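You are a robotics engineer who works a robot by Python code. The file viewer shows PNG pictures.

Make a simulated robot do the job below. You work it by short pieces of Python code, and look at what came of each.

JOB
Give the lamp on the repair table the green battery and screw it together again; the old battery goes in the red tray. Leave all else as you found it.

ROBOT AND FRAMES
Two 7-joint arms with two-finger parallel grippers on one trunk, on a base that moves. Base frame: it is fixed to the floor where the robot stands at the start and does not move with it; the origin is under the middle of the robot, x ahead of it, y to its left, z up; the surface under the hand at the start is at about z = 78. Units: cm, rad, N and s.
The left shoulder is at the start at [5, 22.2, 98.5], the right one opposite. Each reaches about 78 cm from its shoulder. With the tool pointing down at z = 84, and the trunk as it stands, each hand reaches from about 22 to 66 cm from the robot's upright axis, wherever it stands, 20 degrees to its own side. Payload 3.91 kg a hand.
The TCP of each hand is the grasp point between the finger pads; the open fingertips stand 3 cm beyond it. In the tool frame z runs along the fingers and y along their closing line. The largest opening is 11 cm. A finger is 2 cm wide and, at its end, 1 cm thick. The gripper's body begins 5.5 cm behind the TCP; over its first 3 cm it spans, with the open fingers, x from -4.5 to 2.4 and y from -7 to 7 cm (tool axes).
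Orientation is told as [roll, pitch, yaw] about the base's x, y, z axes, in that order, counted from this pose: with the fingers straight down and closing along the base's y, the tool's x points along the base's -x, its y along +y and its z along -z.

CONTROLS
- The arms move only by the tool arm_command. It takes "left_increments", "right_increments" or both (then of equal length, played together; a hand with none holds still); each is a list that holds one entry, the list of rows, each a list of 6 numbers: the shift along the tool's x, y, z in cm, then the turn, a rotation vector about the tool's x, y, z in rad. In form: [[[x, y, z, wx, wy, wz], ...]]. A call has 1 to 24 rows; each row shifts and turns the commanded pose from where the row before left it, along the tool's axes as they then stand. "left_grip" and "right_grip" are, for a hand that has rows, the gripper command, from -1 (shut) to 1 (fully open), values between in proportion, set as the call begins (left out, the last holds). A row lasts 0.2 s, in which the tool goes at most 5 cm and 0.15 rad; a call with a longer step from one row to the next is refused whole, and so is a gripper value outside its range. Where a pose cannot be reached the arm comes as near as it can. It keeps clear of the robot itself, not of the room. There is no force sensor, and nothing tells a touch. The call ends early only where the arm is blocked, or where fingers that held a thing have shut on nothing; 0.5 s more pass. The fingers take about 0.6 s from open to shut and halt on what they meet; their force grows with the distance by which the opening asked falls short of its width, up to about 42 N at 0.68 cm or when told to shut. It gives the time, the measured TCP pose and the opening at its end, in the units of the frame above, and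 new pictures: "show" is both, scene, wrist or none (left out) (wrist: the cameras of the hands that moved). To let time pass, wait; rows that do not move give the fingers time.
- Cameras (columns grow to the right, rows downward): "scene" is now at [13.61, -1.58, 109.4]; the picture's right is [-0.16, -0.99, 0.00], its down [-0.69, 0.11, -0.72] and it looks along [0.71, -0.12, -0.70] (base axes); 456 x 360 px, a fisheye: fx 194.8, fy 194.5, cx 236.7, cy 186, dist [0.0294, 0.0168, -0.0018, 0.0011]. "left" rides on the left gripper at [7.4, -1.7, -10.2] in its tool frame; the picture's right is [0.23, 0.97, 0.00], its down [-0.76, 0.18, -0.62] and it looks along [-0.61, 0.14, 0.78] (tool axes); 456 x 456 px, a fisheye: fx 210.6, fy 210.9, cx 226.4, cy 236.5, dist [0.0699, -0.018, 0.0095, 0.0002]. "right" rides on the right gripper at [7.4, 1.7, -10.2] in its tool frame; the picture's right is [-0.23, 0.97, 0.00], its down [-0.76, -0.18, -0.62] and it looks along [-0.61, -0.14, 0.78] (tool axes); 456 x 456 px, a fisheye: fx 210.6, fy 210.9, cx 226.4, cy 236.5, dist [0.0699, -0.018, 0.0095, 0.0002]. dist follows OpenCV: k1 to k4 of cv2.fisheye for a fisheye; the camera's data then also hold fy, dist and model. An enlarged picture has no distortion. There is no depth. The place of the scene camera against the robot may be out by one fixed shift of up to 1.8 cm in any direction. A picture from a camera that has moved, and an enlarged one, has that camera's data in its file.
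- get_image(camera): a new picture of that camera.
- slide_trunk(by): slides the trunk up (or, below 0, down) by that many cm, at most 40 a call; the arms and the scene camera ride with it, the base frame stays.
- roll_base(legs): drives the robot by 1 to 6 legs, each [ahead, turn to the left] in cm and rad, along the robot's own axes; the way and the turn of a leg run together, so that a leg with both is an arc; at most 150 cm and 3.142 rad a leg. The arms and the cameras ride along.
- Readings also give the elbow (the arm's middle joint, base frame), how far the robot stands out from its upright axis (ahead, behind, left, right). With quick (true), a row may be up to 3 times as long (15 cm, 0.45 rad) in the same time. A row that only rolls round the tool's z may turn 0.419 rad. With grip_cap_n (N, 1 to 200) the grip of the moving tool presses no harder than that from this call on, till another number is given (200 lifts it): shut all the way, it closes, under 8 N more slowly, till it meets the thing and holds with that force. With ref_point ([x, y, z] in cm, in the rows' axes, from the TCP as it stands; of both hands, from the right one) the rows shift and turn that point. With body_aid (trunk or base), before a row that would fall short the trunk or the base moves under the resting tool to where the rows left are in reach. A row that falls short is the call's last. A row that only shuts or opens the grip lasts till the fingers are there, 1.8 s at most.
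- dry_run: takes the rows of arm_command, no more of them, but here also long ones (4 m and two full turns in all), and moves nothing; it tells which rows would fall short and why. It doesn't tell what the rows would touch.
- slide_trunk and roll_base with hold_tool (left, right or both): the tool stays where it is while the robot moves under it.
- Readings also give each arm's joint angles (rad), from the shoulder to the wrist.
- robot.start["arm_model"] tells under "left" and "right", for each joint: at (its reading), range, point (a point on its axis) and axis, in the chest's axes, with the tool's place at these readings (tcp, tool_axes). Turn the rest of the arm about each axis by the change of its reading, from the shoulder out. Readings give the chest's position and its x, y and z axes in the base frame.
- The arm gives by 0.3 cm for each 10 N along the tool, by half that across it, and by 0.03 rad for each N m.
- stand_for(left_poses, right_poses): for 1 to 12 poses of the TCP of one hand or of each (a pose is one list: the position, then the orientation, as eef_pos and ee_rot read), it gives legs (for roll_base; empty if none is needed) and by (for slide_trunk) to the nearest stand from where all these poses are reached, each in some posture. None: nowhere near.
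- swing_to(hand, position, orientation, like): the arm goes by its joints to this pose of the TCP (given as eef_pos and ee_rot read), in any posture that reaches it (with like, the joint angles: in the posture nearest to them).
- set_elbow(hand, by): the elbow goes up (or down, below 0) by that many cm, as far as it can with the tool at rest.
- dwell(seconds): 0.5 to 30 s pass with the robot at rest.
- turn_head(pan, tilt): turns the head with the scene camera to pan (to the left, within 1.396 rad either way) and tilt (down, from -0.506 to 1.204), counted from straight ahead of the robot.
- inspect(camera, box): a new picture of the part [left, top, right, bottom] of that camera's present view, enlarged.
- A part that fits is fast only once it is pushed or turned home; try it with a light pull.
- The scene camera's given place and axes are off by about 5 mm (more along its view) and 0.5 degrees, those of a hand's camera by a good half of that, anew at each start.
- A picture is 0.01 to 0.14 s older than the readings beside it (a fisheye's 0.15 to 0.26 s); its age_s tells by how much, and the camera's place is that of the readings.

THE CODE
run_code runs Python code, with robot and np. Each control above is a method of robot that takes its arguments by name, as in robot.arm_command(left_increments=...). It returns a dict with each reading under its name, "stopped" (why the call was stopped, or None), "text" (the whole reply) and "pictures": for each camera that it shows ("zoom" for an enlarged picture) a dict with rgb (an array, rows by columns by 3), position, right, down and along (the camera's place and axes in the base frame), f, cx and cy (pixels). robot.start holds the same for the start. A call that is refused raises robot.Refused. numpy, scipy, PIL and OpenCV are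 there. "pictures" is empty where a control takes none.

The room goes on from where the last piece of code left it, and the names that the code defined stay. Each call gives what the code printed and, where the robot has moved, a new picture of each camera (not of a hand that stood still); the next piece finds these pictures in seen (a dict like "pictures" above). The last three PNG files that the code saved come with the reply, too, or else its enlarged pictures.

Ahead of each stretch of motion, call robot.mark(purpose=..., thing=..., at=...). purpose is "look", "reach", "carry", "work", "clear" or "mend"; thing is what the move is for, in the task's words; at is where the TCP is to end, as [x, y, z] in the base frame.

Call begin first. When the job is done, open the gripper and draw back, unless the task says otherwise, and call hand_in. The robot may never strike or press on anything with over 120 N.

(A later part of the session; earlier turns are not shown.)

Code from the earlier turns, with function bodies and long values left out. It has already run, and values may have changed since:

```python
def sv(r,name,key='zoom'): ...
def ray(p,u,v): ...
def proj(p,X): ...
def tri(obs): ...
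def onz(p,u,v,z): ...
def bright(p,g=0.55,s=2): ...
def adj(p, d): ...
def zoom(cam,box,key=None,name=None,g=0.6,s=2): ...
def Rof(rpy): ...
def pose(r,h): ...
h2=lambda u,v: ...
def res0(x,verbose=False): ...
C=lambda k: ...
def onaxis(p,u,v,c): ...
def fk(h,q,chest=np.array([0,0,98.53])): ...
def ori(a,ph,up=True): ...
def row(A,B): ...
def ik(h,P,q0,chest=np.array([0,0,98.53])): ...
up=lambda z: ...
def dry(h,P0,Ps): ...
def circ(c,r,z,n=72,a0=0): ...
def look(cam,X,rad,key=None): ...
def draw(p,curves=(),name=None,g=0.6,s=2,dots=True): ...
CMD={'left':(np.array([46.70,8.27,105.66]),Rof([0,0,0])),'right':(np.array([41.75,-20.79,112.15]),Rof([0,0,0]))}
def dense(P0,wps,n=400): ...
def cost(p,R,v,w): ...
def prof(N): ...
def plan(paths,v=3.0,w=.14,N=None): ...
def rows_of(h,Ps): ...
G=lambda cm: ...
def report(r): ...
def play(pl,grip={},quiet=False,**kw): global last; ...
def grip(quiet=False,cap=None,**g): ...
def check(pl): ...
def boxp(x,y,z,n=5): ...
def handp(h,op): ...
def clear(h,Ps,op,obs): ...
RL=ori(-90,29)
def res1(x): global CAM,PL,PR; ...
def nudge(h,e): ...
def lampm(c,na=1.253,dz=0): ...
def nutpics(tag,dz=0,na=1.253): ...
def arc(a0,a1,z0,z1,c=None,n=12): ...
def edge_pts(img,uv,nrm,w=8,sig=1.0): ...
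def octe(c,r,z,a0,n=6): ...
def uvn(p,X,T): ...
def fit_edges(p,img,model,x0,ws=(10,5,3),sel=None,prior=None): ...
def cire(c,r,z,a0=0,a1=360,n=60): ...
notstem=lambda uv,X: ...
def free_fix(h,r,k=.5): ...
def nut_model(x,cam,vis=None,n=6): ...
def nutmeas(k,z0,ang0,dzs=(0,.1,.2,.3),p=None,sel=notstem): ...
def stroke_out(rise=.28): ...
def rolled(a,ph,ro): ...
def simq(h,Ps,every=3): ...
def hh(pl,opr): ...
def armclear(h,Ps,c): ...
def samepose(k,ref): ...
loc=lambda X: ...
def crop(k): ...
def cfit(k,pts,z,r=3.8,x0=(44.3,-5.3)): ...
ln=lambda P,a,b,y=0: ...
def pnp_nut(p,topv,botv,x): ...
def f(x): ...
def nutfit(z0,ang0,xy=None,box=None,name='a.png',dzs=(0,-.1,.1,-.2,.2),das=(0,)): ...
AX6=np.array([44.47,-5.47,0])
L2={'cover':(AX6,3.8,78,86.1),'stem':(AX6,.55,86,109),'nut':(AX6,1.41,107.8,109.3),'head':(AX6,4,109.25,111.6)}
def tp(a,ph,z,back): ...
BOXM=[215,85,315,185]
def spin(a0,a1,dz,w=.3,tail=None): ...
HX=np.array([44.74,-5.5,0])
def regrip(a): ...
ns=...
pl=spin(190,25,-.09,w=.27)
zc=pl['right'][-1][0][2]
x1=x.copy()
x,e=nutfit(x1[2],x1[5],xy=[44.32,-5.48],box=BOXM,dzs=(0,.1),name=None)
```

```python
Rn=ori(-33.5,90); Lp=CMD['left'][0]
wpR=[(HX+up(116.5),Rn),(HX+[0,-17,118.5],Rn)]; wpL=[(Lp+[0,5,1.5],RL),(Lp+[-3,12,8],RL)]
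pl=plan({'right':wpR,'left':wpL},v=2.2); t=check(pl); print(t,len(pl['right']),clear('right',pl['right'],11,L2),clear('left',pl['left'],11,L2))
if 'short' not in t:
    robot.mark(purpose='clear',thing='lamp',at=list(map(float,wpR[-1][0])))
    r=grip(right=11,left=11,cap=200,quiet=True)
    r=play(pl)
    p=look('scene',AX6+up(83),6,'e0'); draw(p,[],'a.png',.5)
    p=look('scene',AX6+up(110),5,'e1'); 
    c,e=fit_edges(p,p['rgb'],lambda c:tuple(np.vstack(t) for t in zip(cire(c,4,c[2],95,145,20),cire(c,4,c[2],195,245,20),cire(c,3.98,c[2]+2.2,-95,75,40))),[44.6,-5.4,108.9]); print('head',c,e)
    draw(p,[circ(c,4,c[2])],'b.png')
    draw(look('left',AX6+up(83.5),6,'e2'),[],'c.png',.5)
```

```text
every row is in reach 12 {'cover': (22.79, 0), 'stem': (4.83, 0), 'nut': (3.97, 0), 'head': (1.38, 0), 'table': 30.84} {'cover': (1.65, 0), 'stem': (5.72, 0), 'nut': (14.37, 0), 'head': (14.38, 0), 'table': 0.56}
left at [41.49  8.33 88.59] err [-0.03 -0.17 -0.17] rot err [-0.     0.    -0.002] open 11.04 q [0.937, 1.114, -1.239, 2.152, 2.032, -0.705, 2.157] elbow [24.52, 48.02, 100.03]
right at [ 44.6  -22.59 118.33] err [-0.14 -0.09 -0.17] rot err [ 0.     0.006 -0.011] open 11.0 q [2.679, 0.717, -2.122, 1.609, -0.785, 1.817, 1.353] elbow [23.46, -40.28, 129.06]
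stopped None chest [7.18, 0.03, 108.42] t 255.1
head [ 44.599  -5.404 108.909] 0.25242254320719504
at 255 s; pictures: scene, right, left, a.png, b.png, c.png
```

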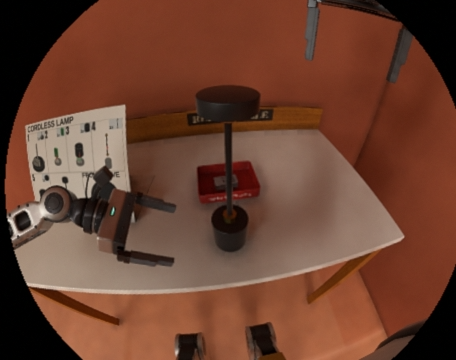

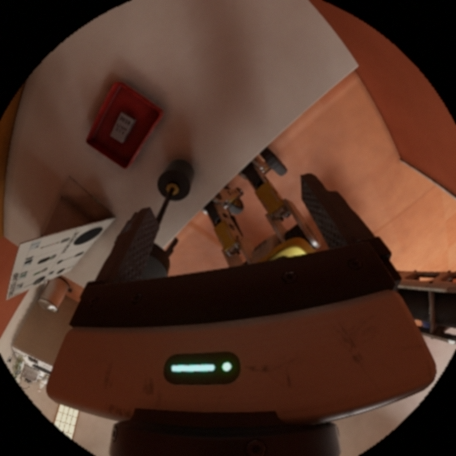

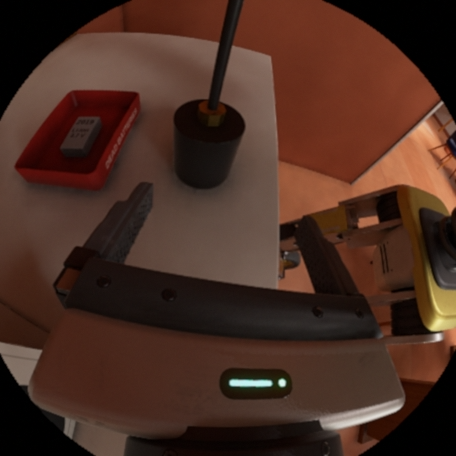

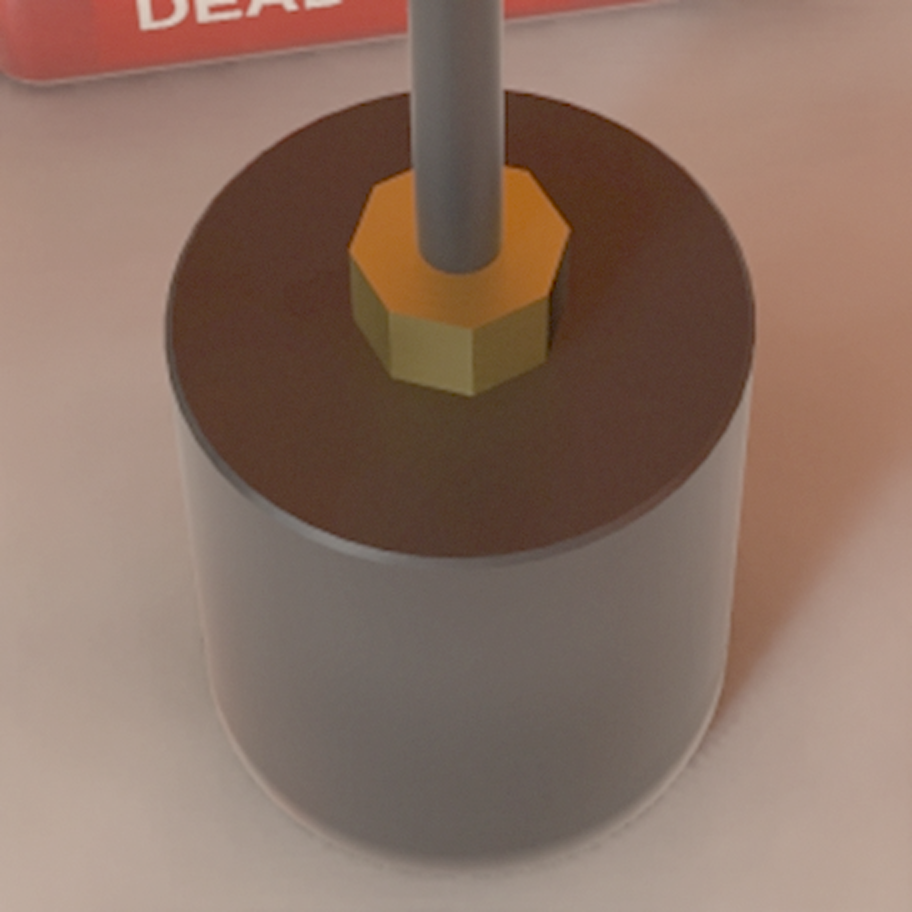

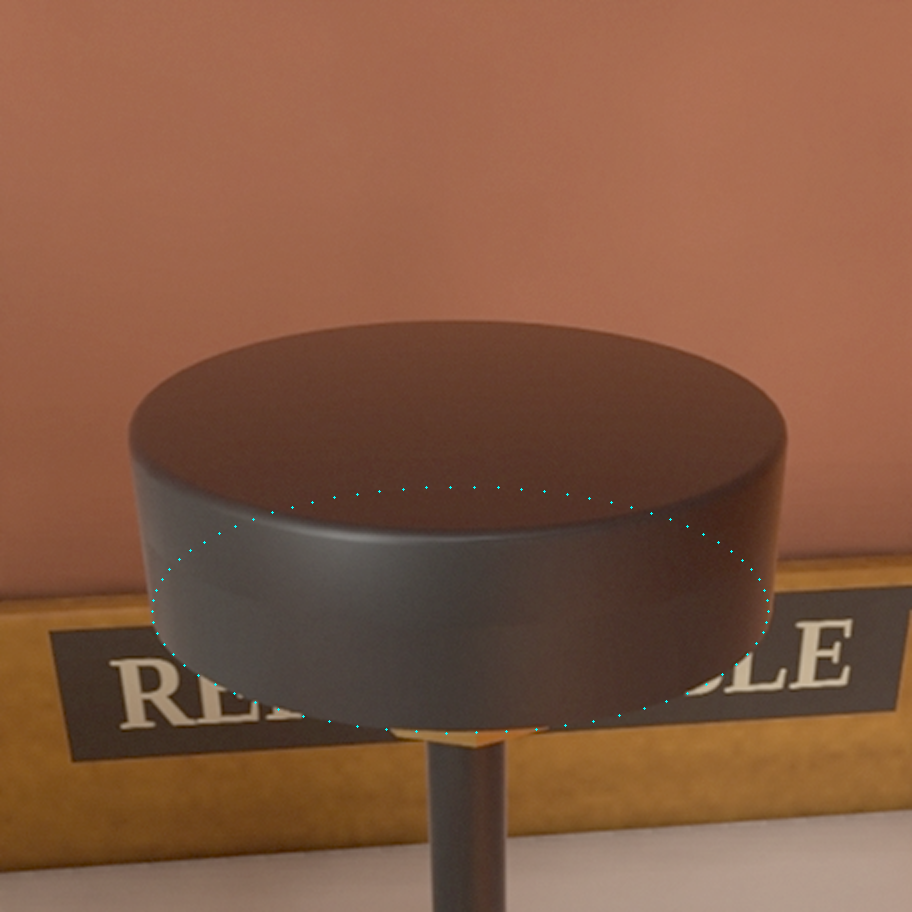

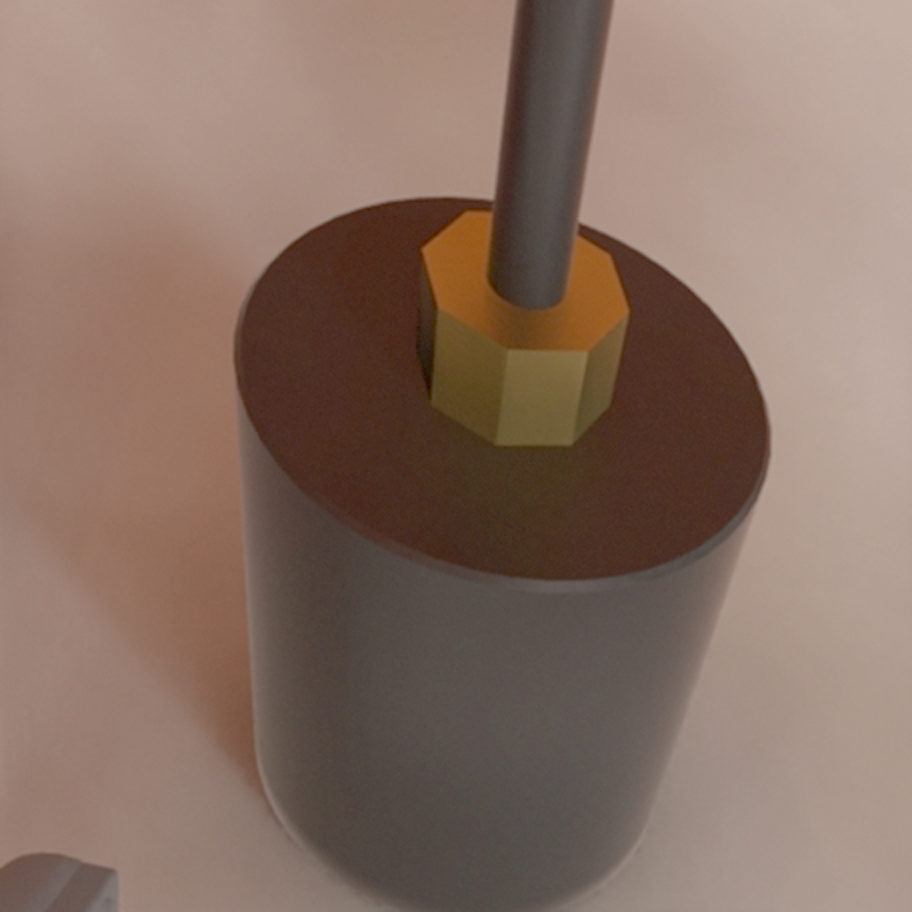

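Request:
hand_in()

```text
Handed in.
```

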